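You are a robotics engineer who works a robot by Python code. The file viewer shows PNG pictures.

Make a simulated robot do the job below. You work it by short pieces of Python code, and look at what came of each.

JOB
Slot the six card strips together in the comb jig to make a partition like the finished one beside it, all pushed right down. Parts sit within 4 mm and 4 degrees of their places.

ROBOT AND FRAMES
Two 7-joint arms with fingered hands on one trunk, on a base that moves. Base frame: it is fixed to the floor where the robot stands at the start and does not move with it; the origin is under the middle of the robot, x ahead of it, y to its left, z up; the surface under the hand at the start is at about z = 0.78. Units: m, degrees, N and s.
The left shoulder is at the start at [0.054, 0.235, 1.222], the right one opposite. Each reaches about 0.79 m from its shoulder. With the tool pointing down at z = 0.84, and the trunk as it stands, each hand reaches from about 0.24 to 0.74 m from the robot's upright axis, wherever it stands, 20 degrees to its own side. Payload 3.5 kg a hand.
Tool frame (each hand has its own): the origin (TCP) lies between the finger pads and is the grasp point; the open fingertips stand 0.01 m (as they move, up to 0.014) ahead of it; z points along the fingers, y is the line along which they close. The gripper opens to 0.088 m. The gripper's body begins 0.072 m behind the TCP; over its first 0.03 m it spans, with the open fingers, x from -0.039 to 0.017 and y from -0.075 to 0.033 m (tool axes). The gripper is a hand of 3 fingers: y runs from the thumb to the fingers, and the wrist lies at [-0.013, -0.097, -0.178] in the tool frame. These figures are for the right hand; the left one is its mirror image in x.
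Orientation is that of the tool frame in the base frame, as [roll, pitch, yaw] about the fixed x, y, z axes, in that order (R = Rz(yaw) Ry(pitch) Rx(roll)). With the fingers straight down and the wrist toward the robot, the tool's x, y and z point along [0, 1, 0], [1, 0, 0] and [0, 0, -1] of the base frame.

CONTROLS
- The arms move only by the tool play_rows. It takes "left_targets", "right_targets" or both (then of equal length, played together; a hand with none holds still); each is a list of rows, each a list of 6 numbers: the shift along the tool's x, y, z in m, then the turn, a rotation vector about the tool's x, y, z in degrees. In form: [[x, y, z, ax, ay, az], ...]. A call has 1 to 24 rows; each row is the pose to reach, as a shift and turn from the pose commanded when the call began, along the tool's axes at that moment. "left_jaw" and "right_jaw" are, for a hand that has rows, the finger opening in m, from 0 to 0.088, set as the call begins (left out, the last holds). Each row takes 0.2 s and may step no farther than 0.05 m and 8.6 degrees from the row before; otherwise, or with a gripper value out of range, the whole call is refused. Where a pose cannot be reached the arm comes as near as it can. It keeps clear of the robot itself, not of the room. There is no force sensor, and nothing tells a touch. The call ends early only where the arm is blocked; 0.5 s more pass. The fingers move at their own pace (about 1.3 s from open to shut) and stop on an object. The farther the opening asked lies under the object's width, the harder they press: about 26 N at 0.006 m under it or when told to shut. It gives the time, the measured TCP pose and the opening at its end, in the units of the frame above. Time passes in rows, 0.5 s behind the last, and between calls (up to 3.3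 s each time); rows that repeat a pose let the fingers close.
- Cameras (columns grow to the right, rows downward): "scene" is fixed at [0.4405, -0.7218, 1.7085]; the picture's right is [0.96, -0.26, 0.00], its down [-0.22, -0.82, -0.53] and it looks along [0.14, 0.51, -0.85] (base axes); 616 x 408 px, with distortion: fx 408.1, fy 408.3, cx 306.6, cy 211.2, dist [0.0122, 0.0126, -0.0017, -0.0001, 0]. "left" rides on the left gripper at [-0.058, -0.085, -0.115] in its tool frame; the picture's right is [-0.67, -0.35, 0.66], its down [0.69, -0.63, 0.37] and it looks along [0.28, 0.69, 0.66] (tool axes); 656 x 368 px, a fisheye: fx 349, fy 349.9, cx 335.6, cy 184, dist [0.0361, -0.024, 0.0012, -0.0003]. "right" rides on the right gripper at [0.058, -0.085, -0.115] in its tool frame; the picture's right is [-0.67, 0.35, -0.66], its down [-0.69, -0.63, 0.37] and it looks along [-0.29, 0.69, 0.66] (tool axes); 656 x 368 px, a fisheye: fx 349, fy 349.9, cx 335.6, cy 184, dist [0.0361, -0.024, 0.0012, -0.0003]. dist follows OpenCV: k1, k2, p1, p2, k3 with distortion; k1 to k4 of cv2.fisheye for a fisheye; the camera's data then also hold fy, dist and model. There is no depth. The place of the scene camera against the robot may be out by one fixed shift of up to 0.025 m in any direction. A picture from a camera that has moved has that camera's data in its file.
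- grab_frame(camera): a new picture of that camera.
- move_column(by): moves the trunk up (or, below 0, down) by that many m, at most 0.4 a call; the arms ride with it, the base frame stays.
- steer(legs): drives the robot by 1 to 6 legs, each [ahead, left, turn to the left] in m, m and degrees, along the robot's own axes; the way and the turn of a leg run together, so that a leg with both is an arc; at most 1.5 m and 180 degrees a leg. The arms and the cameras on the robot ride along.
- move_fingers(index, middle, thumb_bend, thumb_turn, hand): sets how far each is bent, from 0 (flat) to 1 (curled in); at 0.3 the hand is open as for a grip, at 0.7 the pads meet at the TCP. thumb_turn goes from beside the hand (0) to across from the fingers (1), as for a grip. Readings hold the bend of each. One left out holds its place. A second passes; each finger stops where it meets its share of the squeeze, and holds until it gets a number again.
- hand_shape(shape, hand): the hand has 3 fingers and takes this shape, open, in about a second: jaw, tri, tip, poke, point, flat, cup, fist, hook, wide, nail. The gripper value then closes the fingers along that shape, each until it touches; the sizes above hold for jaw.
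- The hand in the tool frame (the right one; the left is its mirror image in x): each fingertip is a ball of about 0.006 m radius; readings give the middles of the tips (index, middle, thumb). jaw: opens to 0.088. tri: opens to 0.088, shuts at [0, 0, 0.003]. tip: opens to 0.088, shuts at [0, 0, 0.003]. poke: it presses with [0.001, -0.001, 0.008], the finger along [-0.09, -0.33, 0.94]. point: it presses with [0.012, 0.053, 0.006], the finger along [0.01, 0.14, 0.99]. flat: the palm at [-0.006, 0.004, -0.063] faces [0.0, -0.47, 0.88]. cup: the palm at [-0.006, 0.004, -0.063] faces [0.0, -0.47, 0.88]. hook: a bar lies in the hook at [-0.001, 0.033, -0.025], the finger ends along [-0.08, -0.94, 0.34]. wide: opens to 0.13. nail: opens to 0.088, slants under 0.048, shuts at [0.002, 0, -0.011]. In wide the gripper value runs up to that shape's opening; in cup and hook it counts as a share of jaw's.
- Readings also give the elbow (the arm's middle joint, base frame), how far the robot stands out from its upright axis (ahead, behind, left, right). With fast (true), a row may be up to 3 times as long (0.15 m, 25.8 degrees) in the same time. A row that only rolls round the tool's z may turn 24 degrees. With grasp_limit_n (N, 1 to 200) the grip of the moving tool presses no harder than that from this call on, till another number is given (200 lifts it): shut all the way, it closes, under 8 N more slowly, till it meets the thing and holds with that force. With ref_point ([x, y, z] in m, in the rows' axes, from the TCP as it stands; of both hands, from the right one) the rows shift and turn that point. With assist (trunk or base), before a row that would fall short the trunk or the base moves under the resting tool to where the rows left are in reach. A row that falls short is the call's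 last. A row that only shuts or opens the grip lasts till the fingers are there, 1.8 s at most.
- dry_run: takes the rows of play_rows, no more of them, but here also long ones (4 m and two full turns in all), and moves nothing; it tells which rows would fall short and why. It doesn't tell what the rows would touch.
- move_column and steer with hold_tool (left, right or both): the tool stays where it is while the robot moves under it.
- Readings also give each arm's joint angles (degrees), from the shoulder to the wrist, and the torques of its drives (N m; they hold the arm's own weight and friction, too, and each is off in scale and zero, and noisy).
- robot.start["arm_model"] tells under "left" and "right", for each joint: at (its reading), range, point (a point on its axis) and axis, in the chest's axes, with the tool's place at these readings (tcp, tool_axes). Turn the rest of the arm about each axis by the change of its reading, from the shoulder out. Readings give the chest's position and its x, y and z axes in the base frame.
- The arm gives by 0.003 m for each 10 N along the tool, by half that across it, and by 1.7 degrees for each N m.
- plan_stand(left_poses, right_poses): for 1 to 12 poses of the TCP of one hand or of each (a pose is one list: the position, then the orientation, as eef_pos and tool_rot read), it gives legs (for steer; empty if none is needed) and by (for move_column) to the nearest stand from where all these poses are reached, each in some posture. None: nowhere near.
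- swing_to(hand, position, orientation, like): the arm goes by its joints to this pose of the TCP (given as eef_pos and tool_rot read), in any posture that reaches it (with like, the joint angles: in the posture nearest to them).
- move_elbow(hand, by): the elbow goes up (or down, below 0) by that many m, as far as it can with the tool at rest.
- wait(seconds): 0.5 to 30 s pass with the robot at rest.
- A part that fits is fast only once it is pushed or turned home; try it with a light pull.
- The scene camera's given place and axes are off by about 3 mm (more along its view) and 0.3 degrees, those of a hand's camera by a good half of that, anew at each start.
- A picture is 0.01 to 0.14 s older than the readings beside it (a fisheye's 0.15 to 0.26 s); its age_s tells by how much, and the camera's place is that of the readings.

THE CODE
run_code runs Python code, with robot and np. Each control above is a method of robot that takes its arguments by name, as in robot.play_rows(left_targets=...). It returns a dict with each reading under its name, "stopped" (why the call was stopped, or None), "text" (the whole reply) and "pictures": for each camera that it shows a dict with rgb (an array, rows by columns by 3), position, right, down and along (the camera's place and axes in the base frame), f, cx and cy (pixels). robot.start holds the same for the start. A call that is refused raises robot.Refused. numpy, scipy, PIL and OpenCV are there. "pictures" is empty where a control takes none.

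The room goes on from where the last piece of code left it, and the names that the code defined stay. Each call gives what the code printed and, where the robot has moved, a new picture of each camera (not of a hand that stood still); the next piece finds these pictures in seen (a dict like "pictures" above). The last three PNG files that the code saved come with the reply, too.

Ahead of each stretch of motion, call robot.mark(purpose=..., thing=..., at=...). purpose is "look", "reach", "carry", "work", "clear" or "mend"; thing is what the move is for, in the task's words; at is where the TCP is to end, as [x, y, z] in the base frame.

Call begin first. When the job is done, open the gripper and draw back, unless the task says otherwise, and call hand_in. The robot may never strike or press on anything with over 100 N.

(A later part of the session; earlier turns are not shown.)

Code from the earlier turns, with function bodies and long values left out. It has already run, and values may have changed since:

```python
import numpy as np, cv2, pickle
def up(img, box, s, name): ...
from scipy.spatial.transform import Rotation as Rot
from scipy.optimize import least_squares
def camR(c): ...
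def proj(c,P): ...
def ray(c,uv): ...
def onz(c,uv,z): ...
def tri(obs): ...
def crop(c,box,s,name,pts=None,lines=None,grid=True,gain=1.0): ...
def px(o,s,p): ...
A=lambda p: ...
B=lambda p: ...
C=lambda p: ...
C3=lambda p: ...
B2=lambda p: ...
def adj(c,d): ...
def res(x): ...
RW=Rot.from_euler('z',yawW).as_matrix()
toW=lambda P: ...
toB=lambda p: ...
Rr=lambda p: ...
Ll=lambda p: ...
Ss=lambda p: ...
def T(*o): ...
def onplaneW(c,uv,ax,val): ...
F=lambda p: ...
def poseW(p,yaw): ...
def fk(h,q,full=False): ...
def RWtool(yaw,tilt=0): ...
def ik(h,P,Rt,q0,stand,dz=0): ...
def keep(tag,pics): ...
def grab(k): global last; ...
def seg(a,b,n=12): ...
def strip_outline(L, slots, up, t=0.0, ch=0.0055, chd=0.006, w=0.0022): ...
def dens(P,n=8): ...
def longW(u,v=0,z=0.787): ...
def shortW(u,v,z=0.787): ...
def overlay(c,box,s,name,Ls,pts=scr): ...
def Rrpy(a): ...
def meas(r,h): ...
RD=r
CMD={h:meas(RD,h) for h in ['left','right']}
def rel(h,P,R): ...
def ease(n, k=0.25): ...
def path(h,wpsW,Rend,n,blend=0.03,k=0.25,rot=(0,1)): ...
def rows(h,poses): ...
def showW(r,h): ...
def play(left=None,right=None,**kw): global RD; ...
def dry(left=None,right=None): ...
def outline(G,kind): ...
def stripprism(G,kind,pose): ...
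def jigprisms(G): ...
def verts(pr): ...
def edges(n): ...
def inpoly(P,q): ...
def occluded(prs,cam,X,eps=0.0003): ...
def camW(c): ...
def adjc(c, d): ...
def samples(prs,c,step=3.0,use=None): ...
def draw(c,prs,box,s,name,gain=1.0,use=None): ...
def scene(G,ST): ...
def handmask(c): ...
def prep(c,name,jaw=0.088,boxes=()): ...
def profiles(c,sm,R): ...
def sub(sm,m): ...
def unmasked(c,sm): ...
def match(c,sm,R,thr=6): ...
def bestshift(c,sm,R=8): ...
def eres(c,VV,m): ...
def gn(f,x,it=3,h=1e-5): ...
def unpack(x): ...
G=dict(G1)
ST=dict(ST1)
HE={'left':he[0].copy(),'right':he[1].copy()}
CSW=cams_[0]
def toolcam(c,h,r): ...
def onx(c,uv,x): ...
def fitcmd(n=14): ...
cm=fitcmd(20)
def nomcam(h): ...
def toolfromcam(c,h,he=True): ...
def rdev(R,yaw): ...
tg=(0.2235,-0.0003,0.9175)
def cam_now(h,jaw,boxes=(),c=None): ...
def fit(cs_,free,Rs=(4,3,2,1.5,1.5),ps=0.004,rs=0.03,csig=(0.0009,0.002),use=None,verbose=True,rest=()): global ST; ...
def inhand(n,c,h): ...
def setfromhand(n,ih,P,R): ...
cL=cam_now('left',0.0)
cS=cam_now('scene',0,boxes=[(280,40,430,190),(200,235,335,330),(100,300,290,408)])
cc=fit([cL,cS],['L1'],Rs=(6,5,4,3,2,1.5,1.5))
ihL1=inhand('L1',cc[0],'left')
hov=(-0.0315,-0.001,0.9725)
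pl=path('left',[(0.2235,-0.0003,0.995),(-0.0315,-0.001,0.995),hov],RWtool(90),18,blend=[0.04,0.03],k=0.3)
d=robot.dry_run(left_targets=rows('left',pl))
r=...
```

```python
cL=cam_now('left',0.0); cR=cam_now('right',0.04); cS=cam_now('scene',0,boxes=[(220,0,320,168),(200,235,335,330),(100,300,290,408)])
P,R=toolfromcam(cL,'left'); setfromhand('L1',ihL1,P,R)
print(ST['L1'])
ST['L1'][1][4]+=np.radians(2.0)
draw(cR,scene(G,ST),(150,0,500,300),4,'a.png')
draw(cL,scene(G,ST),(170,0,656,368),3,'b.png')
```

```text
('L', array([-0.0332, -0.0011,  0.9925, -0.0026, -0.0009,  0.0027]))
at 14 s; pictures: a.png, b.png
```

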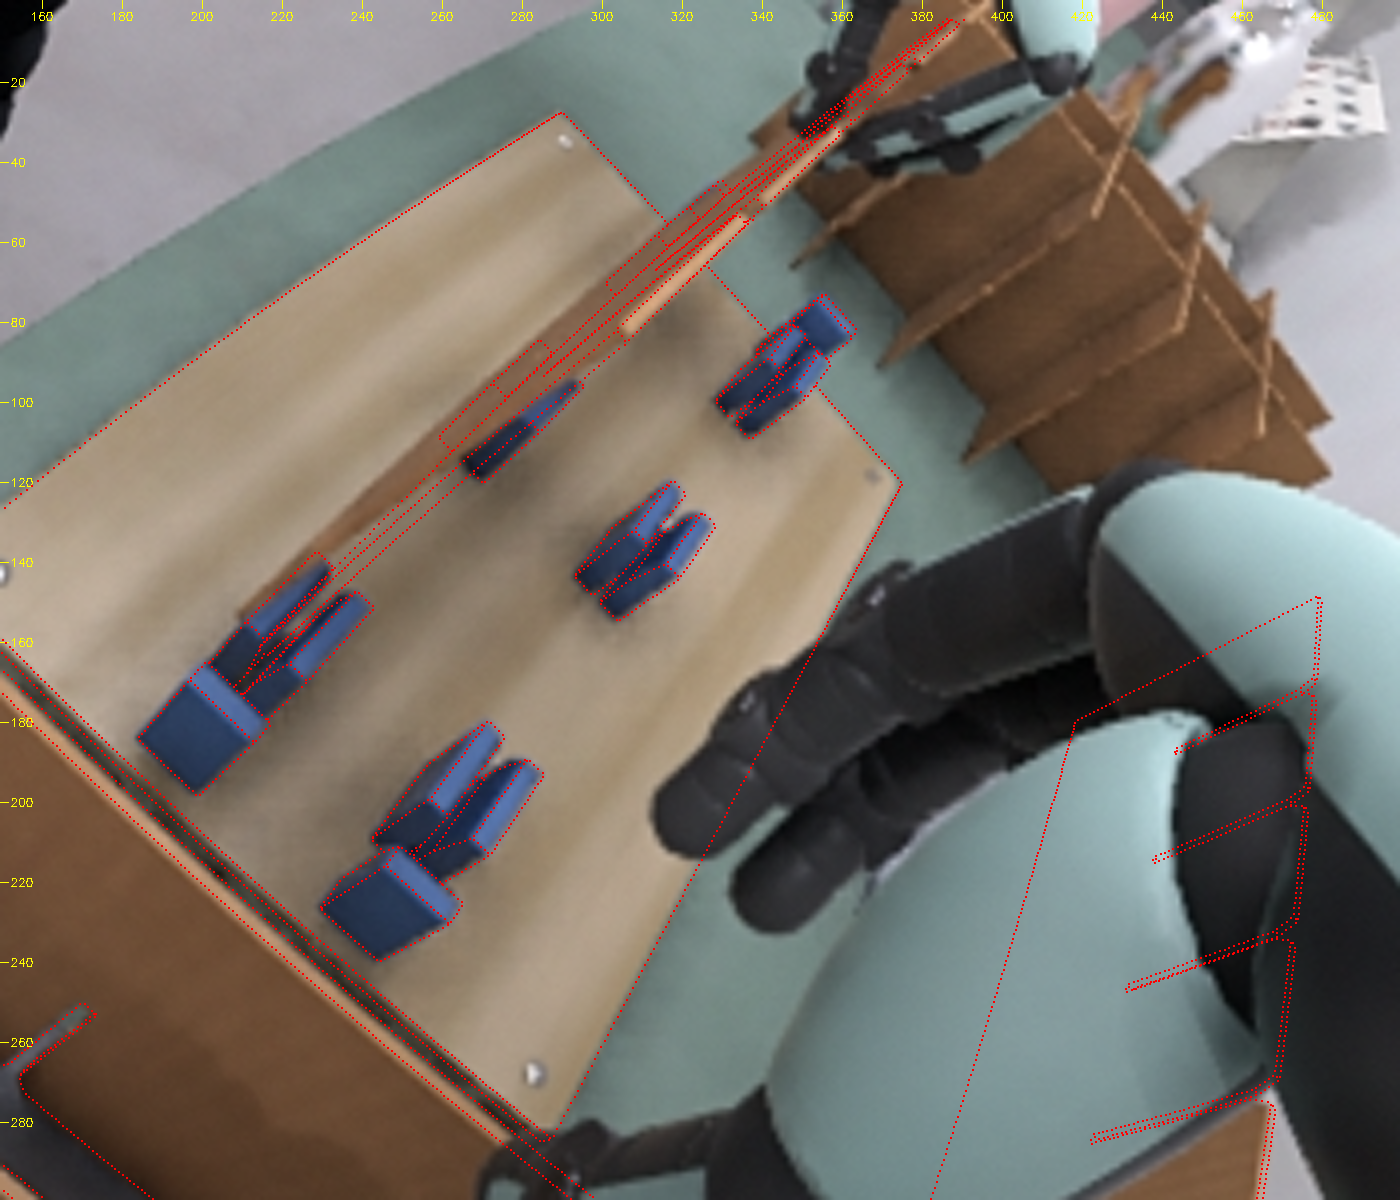

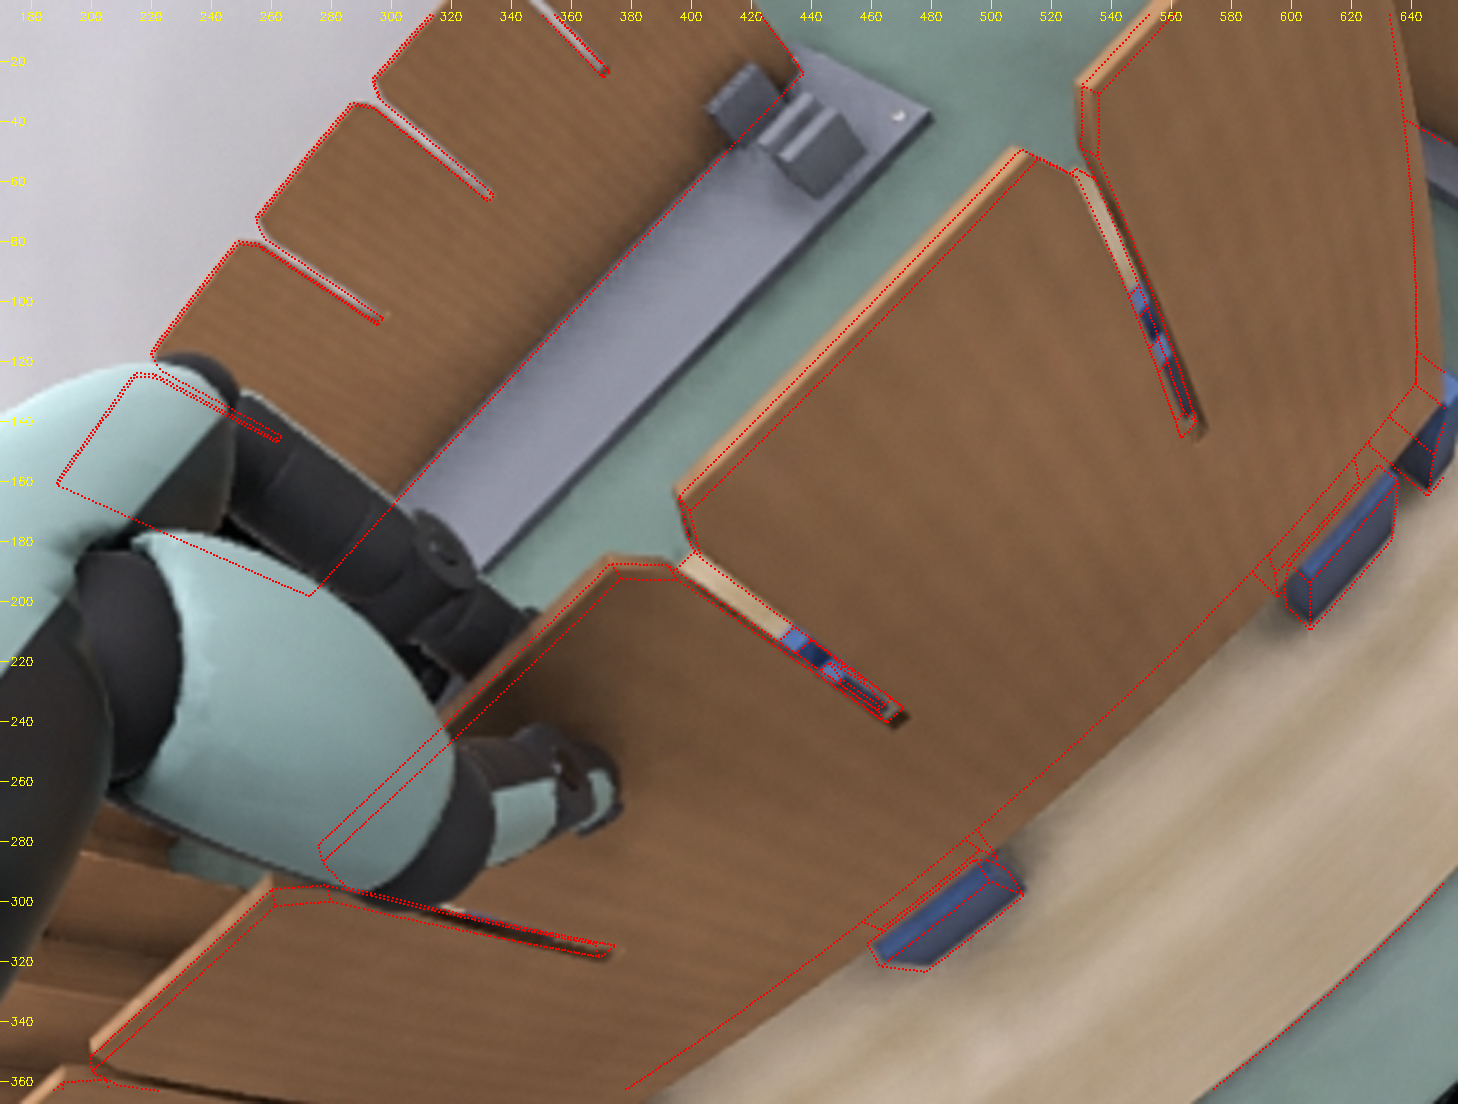

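```python
ST['L1'][1][4]=np.radians(4.8); ST['L1'][1][0]+=0.0012
cR['mask'][0:45,345:430]=True
cc=fit([cL,cR,cS],['L1'],Rs=(4,3,2,1.5,1.5))
def report(n):
    k,p=ST[n]; R=Rot.from_rotvec(p[3:]).as_matrix()
    if k=='L': loc=[(0,s,-G['H']) for s in(-G['LL']/2,0,G['LL']/2)]
    else: loc=[(s,0,-G['H']) for s in(-G['p']/2,G['p']/2)]
    print(n,'top',p[:3],'rot',np.degrees(p[3:]).round(2),'bottom',[(p[:3]+R@l).round(4) for l in loc])
report('L1'); ihL1=inhand('L1',cc[0],'left'); print(ihL1)
draw(cc[1],scene(G,ST),(170,0,430,220),5,'a.png')
draw(cc[0],scene(G,ST),(170,0,656,368),3,'b.png')
```

```text
n 3146 med 0.084
L1 [-0.0311 -0.0001  0.9924] [-0.26  5.62 -0.52] sd [0.2 0.3 0.4] [0.1  0.07 0.06]
left tool [-0.0306 -0.0001  0.9732] vs cmd [0.9 0.9 0.7] [0.13 0.06 0.28] camadj [-0.7  0.8 -0.3 -0.6  0.1  1.4]
right tool [ 0.0198 -0.3063  1.0318] vs cmd [ 2.3  1.9 -0.8] [ 0.12 -0.1   0.14] camadj [ 0.1 -0.1  0.4  0.2  1.9  0.2]
L1 top [-0.0311 -0.0001  0.9924] rot [-0.26  5.62 -0.52] bottom [array([-0.0474, -0.178 ,  0.8438]), array([-0.0458, -0.0007,  0.8429]), array([-0.0443,  0.1766,  0.842 ])]
(array([ 0.0001, -0.0006, -0.0192]), array([[-0.0144,  0.9999,  0.0059],
       [ 0.9952,  0.0137,  0.0969],
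       [ 0.0968,  0.0073, -0.9953]]))
at 14 s; pictures: a.png, b.png
```

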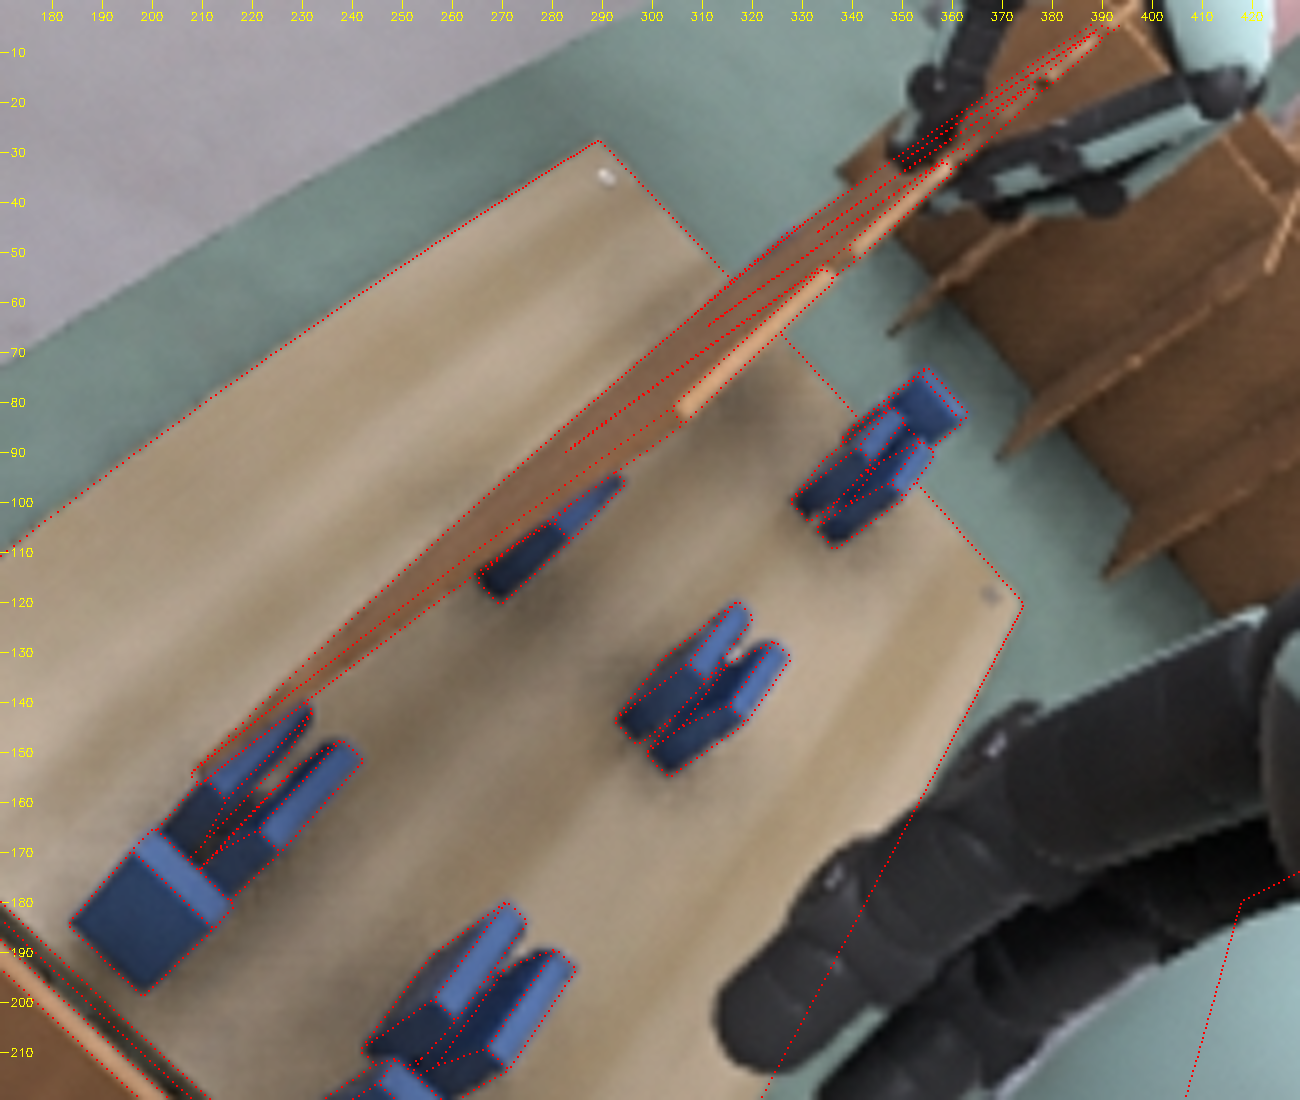

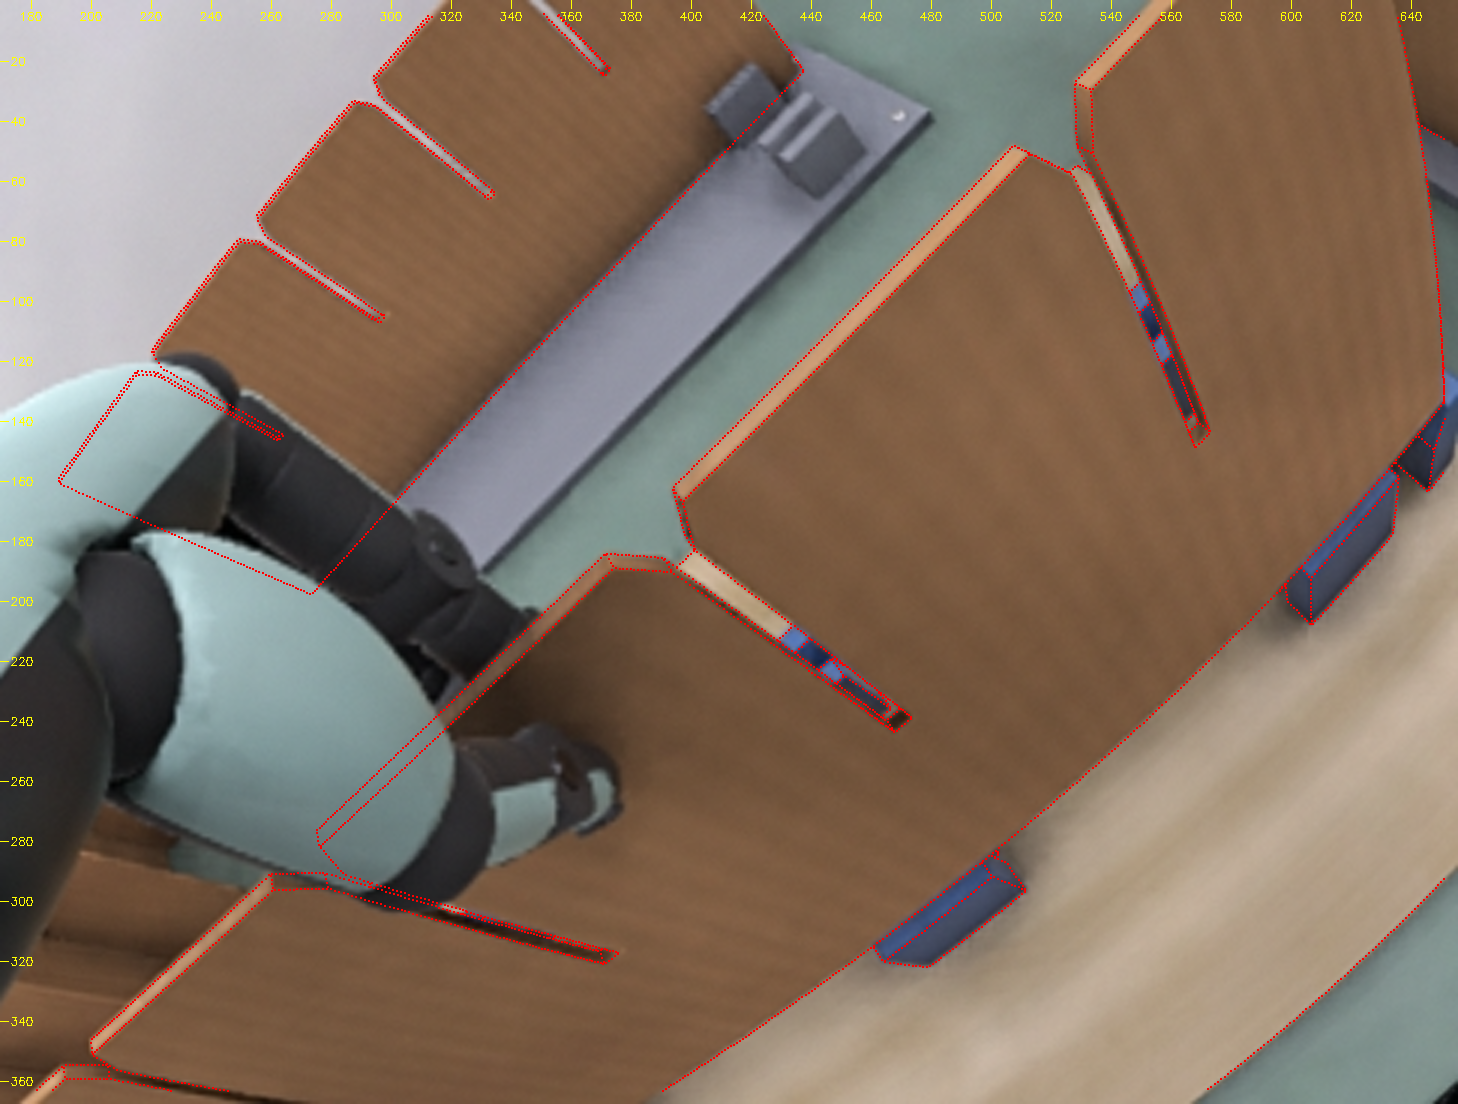

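```python
def corr(h,n,goal):
    # commanded pose that takes strip n to goal (top middle, rotvec), given its measured pose
    p=ST[n][1]; Rd=Rot.from_rotvec(goal[3:]).as_matrix()@Rot.from_rotvec(p[3:]).as_matrix().T
    Pc,Rc=CMD[h]; return goal[:3]+Rd@(toW(Pc)-p[:3]), RW@Rd@RW.T@Rc
def jigpos(u,v,z):
    return np.array([G['ju']+u-G['jyaw']*v,G['jv']+v+G['jyaw']*u,z,0,0,G['jyaw']])
ZT=G['jz']+G['H']; print(ZT)
goal=jigpos(-G['p']/2,0,ZT+0.046)
Pn,Rn=corr('left','L1',goal); print(Pn)
pl=path('left',[Pn],Rn,4,k=0.4)
d=robot.dry_run(left_targets=rows('left',pl)); print(d['text'])
robot.mark(purpose='carry',thing='first long card strip',at=list(toB(Pn)))
r=play(pl); print(r['left_fingertips'])
```

```text
0.9382455279683963
[-0.0337 -0.0021  0.9644]
every row is in reach
left fingertips at the last pose, as now bent (base frame): [[0.597, -0.135, 0.961], [0.603, -0.122, 0.961], [0.591, -0.127, 0.961]]
t 15.5 stopped None chest z 1.2097
left W [-0.0344 -0.0019  0.9643] rpyW [-5.6   0.   90.64] err mm [-0.6  0.2 -0.1] rot err(W) [-0.24  0.02 -0.02] w 0.0 q [43.9, 43.9, -51.1, 137.8, 66.1, -129.4, 121.8]
right W [ 0.0181 -0.3084  1.0333] rpyW [  -0.      0.2  -179.86] err mm [ 0.5 -0.2  0.7] rot err(W) [ 0.   -0.2   0.14] w 0.0386 q [54.7, 63.3, -38.6, 103.9, 132.1, -89.7, -17.9]
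[[-0.0056, 0.0027, 0.0031], [0.0086, 0.0025, 0.0033], [0.0006, -0.0067, 0.0021]]
at 16 s; pictures: scene, left
```

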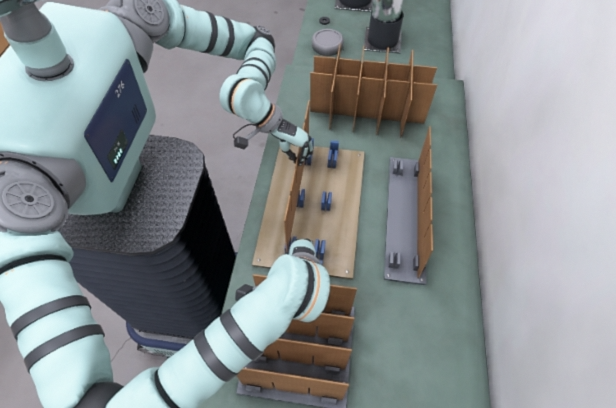

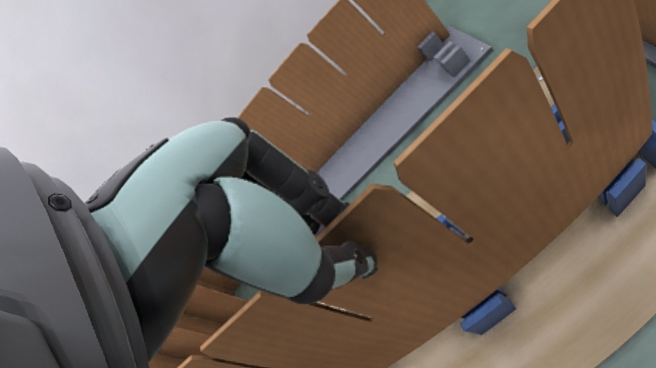

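```python
cL=cam_now('left',0.0); cR=cam_now('right',0.04,boxes=[(345,0,430,50)])
ST['L1']=('L',goal.copy())
cc=fit([cL,cR],['L1'],Rs=(4,3,2,1.5,1.5))
report('L1'); print('goal',goal); ihL1=inhand('L1',cc[0],'left'); print(ihL1)
draw(cc[1],scene(G,ST),(170,0,430,220),5,'a.png')
crop(cc[1],(170,0,430,220),5,'b.png')
```

```text
n 2692 med 0.076
L1 [-0.0358 -0.0015  0.9827] [-0.26  0.92  0.07] sd [0.2 0.3 0.4] [0.1  0.08 0.07]
left tool [-0.0338 -0.0015  0.9637] vs cmd [-0.1  0.7 -0.7] [-0.09  0.36  0.08] camadj [ 0.9 -0.2  0.3 -3.6  4.4 -0. ]
right tool [ 0.0195 -0.3064  1.0319] vs cmd [ 2.   1.8 -0.7] [ 0.12 -0.14  0.14] camadj [-0.2 -0.2  0.3  0.1  2.3 -0.3]
L1 top [-0.0358 -0.0015  0.9827] rot [-0.26  0.92  0.07] bottom [array([-0.038 , -0.1795,  0.8333]), array([-0.0383, -0.0021,  0.8325]), array([-0.0385,  0.1752,  0.8317])]
goal [-0.0353 -0.0013  0.9842  0.      0.      0.0021]
(array([ 0.0001, -0.0002, -0.0191]), array([[-0.0117,  0.9999,  0.0069],
       [ 0.9941,  0.0109,  0.1078],
       [ 0.1077,  0.0081, -0.9941]]))
at 16 s; pictures: a.png, b.png
```

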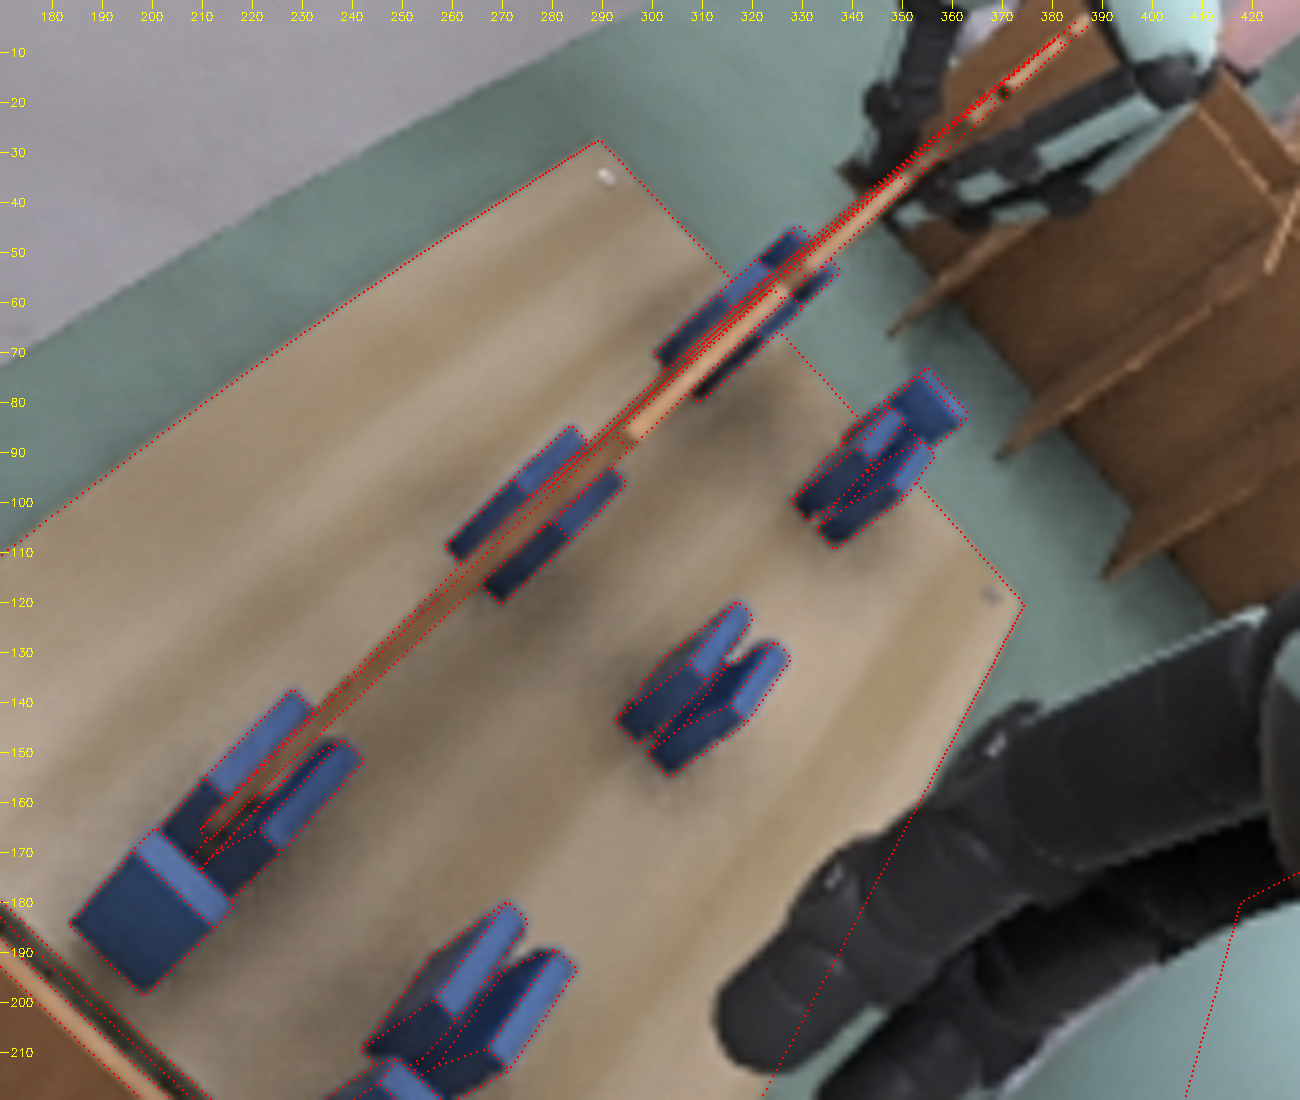

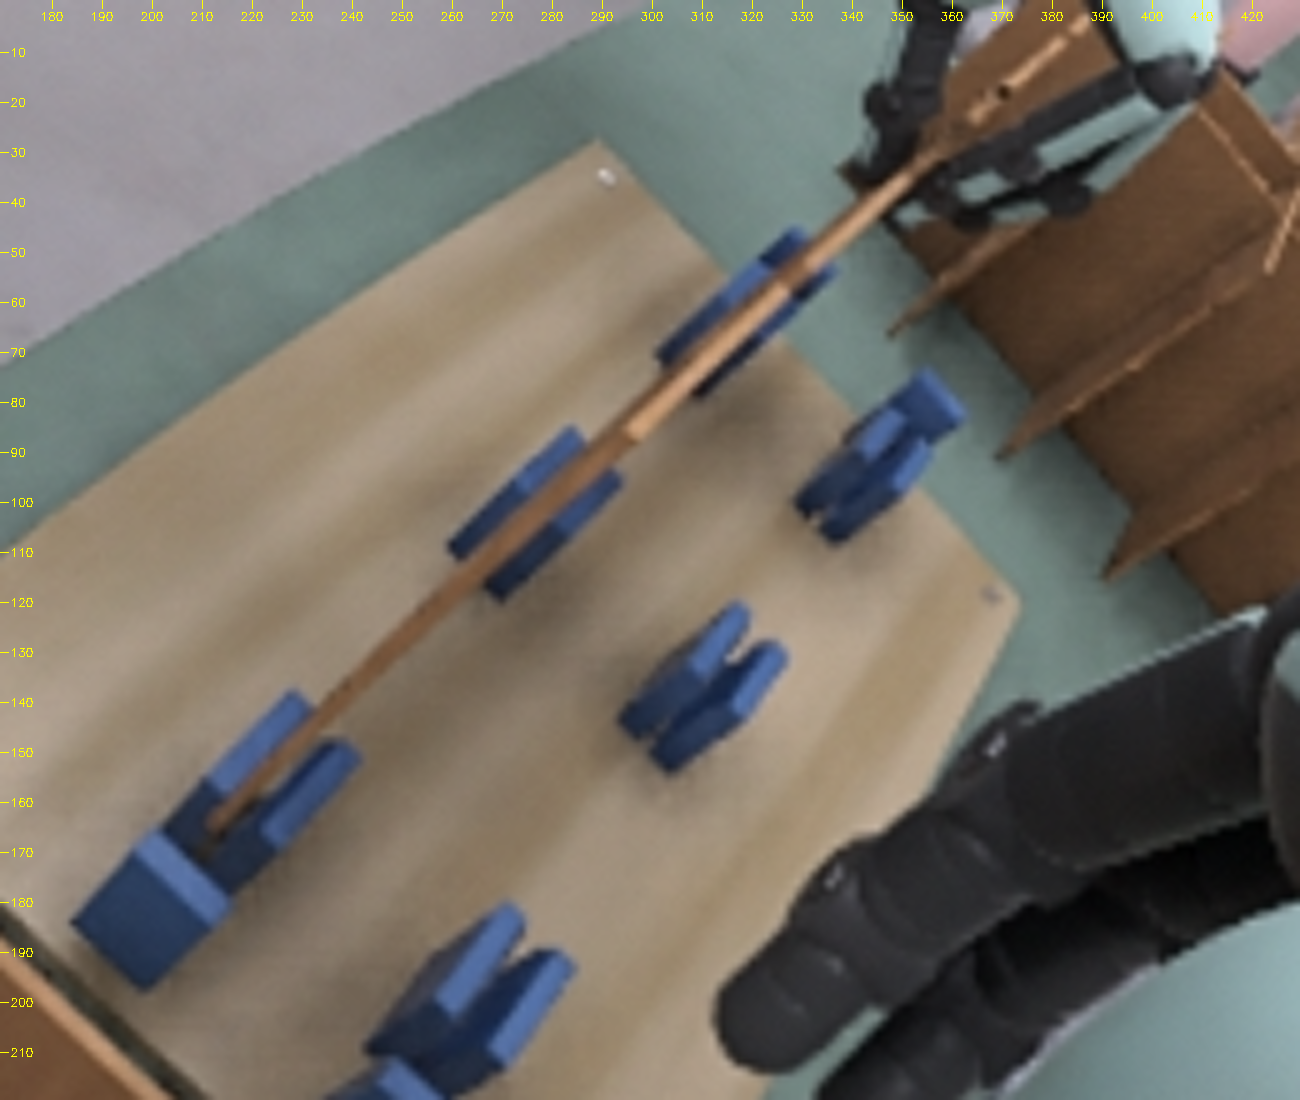

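```python
def insert_path(h,n,u,v,ztop_first,over,n1,n2):
    P1,R1=corr(h,n,jigpos(u,v,ztop_first)); P2,R2=corr(h,n,jigpos(u,v,ZT-over))
    P0_,R0=CMD[h]; rv=Rot.from_matrix(R0.T@R1).as_rotvec(); out=[]
    for i in range(1,n1+1):
        s=i/n1; sz=s**1.5; P=toW(P0_)+(P1-toW(P0_))*[s,s,sz]; out.append((toB(P),R0@Rot.from_rotvec(rv*s).as_matrix()))
    t=np.arange(1,n2+1)/n2; ss=0.35*(1-(1-t)**2)+0.65*(3*t**2-2*t**3)
    for s in ss: out.append((toB(P1+(P2-P1)*s),R2))
    return out
pl=insert_path('left','L1',-G['p']/2,0,ZT+0.041,0.0015,2,7)
print(np.array([toW(p) for p,_ in pl]))
robot.mark(purpose='work',thing='first long card strip into the combs',at=list(pl[-1][0]))
tq0=np.array(RD['left_joint torques'])
r=play(pl); print(r['left_fingertips'],np.array(r['left_joint torques'])-tq0)
cL=cam_now('left',0.0); cR=cam_now('right',0.04,boxes=[(330,0,430,60)])
ST['L1']=('L',jigpos(-G['p']/2,0,ZT))
cc=fit([cL,cR],['L1'],Rs=(4,3,2,1.5,1.5)); report('L1')
draw(cc[0],scene(G,ST),(170,0,656,368),3,'a.png')
crop(cc[1],(170,0,430,220),5,'b.png')
```

```text
[[-0.0333 -0.002   0.9632]
 [-0.0329 -0.0019  0.961 ]
 [-0.0329 -0.0019  0.9555]
 [-0.0329 -0.0019  0.9482]
 [-0.0329 -0.0019  0.9401]
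 [-0.0329 -0.0019  0.9321]
 [-0.0329 -0.0019  0.9251]
 [-0.0329 -0.0019  0.9203]
 [-0.0329 -0.0019  0.9185]]
t 17.5 stopped None chest z 1.2082
left W [-0.0334 -0.0031  0.936 ] rpyW [-7.3  -0.4  90.74] err mm [-0.5 -1.1 17.5] rot err(W) [-0.07 -0.76  0.02] w 0.0 q [40.7, 43.7, -55.1, 135.1, 54.4, -121.7, 117.4]
right W [ 0.0161 -0.3094  1.0321] rpyW [  -0.1     0.3  -179.86] err mm [-1.5 -1.2 -0.5] rot err(W) [ 0.1  -0.3   0.14] w 0.0386 q [54.7, 63.0, -38.7, 103.4, 132.1, -89.8, -18.1]
[[-0.0047, 0.0038, 0.0051], [0.009, 0.0045, 0.0028], [-0.0015, -0.0044, 0.0017]] [-14.85   1.19 -10.13  -9.89   5.67   1.09  -0.56]
n 1798 med 0.139
L1 [-0.0357 -0.0015  0.9408] [ 0.39 -0.15 -0.13] sd [0.7 0.4 1.2] [0.52 0.32 0.22]
left tool [-0.0336 -0.0022  0.9358] vs cmd [-0.7 -0.3 17.3] [-0.02 -0.81 -0.12] camadj [-0.6 -0.7  0.4 -0.8  0.8 -0.5]
right tool [ 0.0177 -0.3104  1.0317] vs cmd [ 0.1 -2.2 -0.9] [ 0.33 -0.24  0.15] camadj [-0.5  1.4  0.1  1.4  2.6  0.6]
L1 top [-0.0357 -0.0015  0.9408] rot [ 0.39 -0.15 -0.13] bottom [array([-0.0357, -0.1778,  0.7894]), array([-0.0353, -0.0005,  0.7906]), array([-0.0349,  0.1768,  0.7918])]
at 18 s; pictures: scene, left, a.png, b.png
```

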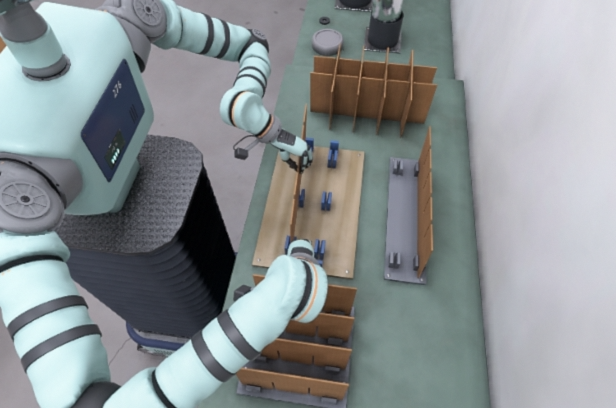

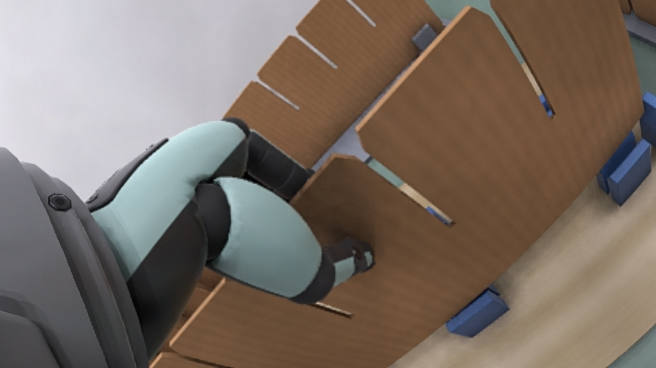

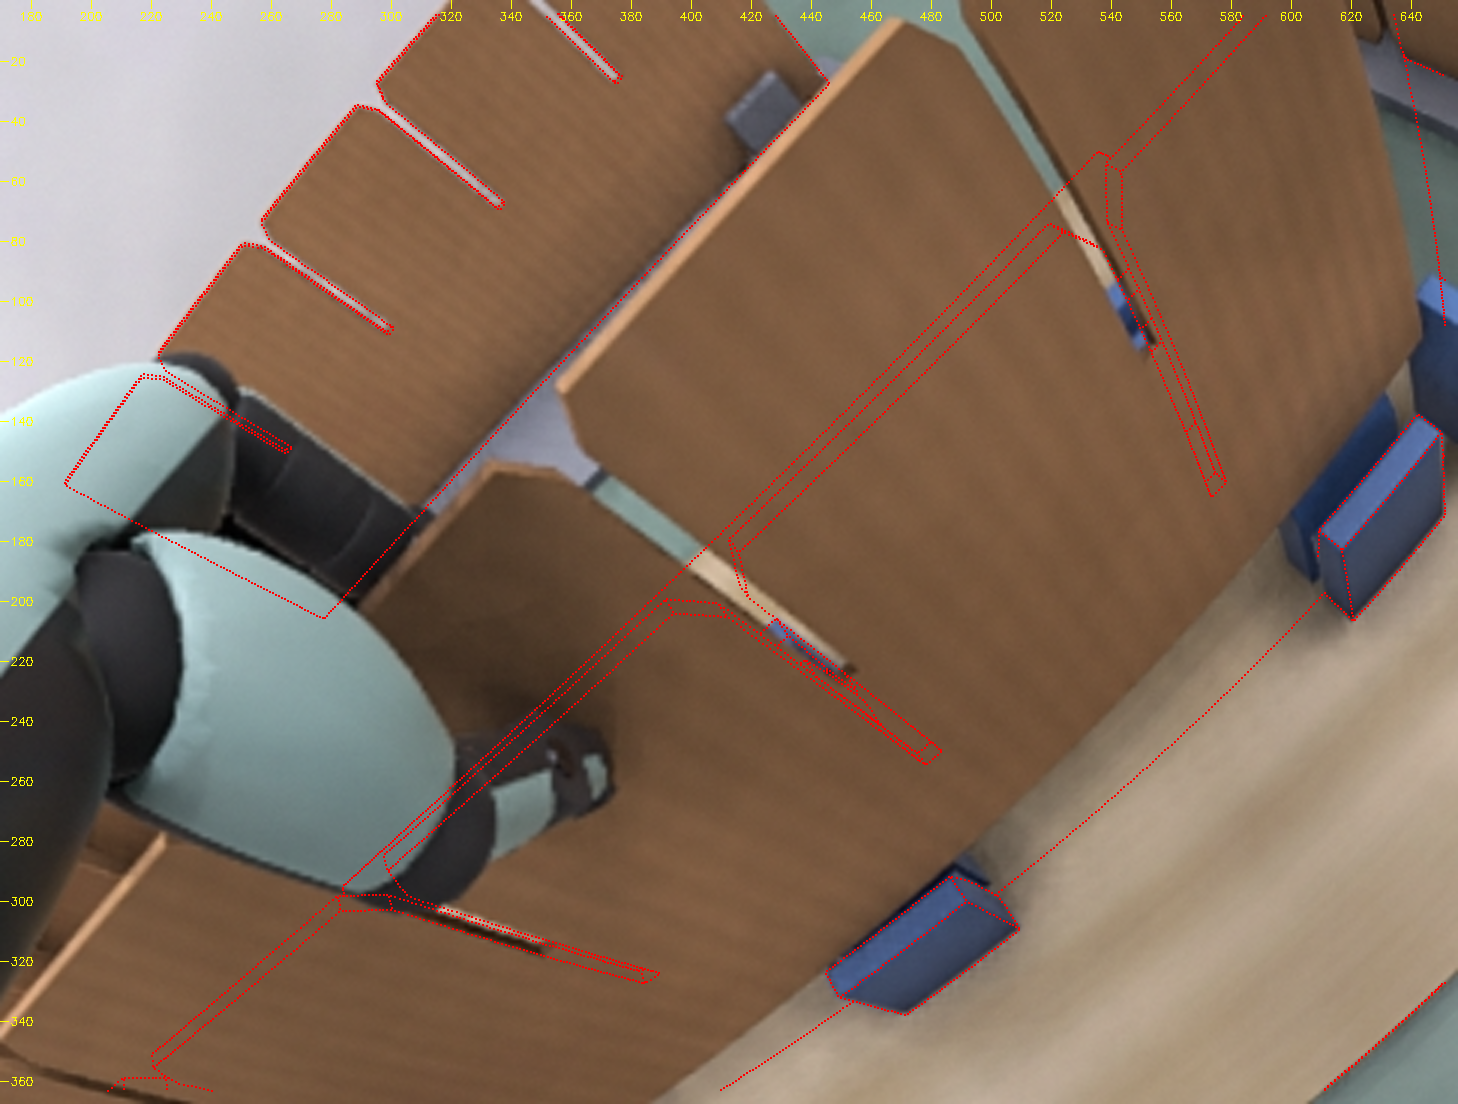

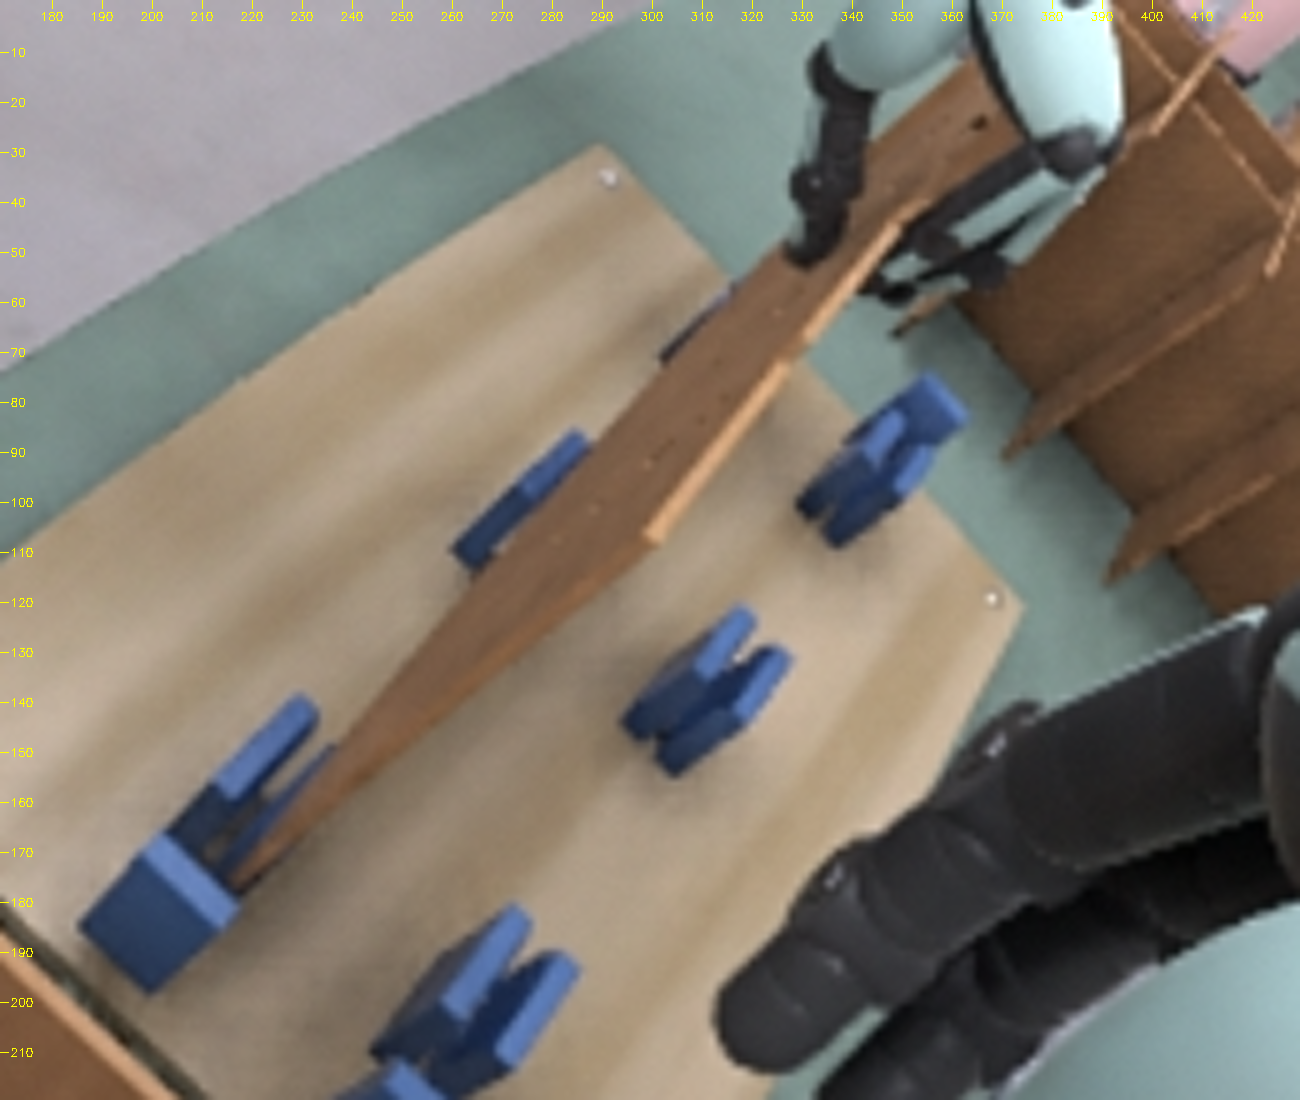

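```python
ST['L1']=('L',np.array([-0.030,-0.002,0.975,0,np.radians(2),np.radians(2.8)]))
def fitpts(n,obs_):
    # obs_: (cam, local point, uv)
    def f(x): return np.concatenate([proj(c,x[:3]+Rot.from_rotvec(x[3:]).as_matrix()@np.array(l))[0]-uv for c,l,uv in obs_])
    o=least_squares(f,ST[n][1]); ST[n]=(ST[n][0],o.x); print(o.fun.round(1))
Lq=lambda p:px((170,0),3,p); Rq=lambda p:px((170,0),5,p); p_=G['p']; cw=G['cw']; hl=G['LL']/2
fitpts('L1',[(cc[0],(0,-p_/2+cw,0),Lq((490,464))),(cc[0],(0,-p_/2-cw,0),Lq((562,386))),(cc[0],(0,-1.5*p_+cw,0),Lq((897,22))),(cc[0],(0,-p_/2,-G['sd']),Lq((850,670))),(cc[0],(0,-1.5*p_,-G['sd']),Lq((1150,347))),(cc[0],(0,p_/2,-G['sd']),Lq((545,947))),(cc[0],(0,-hl,-G['H']),Lq((1420,328))),(cc[1],(0,-hl,0),Rq((652,540))),(cc[1],(0,-hl,-G['H']),Rq((238,882)))])
report('L1')
cc=fit([cL,cR],['L1'],Rs=(4,3,2,1.5,1.5)); report('L1'); print(inhand('L1',cc[0],'left'))
draw(cc[0],scene(G,ST),(420,60,656,368),4,'a.png',gain=1.3)
draw(cc[1],scene(G,ST),(170,0,430,220),5,'b.png')
crop(cc[0],(420,60,656,368),4,'c.png',gain=1.3)
```

```text
[ 0.9 -0.3 -0.9  0.6  0.3 -2.4 -0.8  0.7 -1.2  1.4  2.4 -0.9 -0.9  1.7  0.7 -1.2 -0.8  0.9]
L1 top [-0.0333 -0.0025  0.9736] rot [-0.15  1.47  3.29] bottom [array([-0.027 , -0.18  ,  0.8237]), array([-0.0371, -0.003 ,  0.8234]), array([-0.0473,  0.174 ,  0.8231])]
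n 2440 med 0.114
L1 [-0.0331 -0.0024  0.9735] [-0.07  1.43  3.16] sd [0.2 0.3 0.4] [0.1  0.09 0.07]
left tool [-0.0337 -0.0023  0.9358] vs cmd [-0.8 -0.4 17.4] [-0.01 -0.82 -0.1 ] camadj [-0.5 -0.9  0.3 -1.1  0.5 -0.6]
right tool [ 0.0176 -0.3104  1.0318] vs cmd [ 0.1 -2.2 -0.8] [ 0.33 -0.24  0.14] camadj [-0.5  1.3 -0.   1.3  2.6  0.6]
L1 top [-0.0331 -0.0024  0.9735] rot [-0.07  1.43  3.16] bottom [array([-0.0271, -0.1797,  0.8235]), array([-0.0368, -0.0026,  0.8234]), array([-0.0466,  0.1744,  0.8233])]
(array([ 0.0003,  0.0054, -0.0373]), array([[ 0.0441,  0.999 ,  0.0098],
       [ 0.9872, -0.0451,  0.1528],
       [ 0.1531,  0.003 , -0.9882]]))
at 18 s; pictures: a.png, b.png, c.png
```

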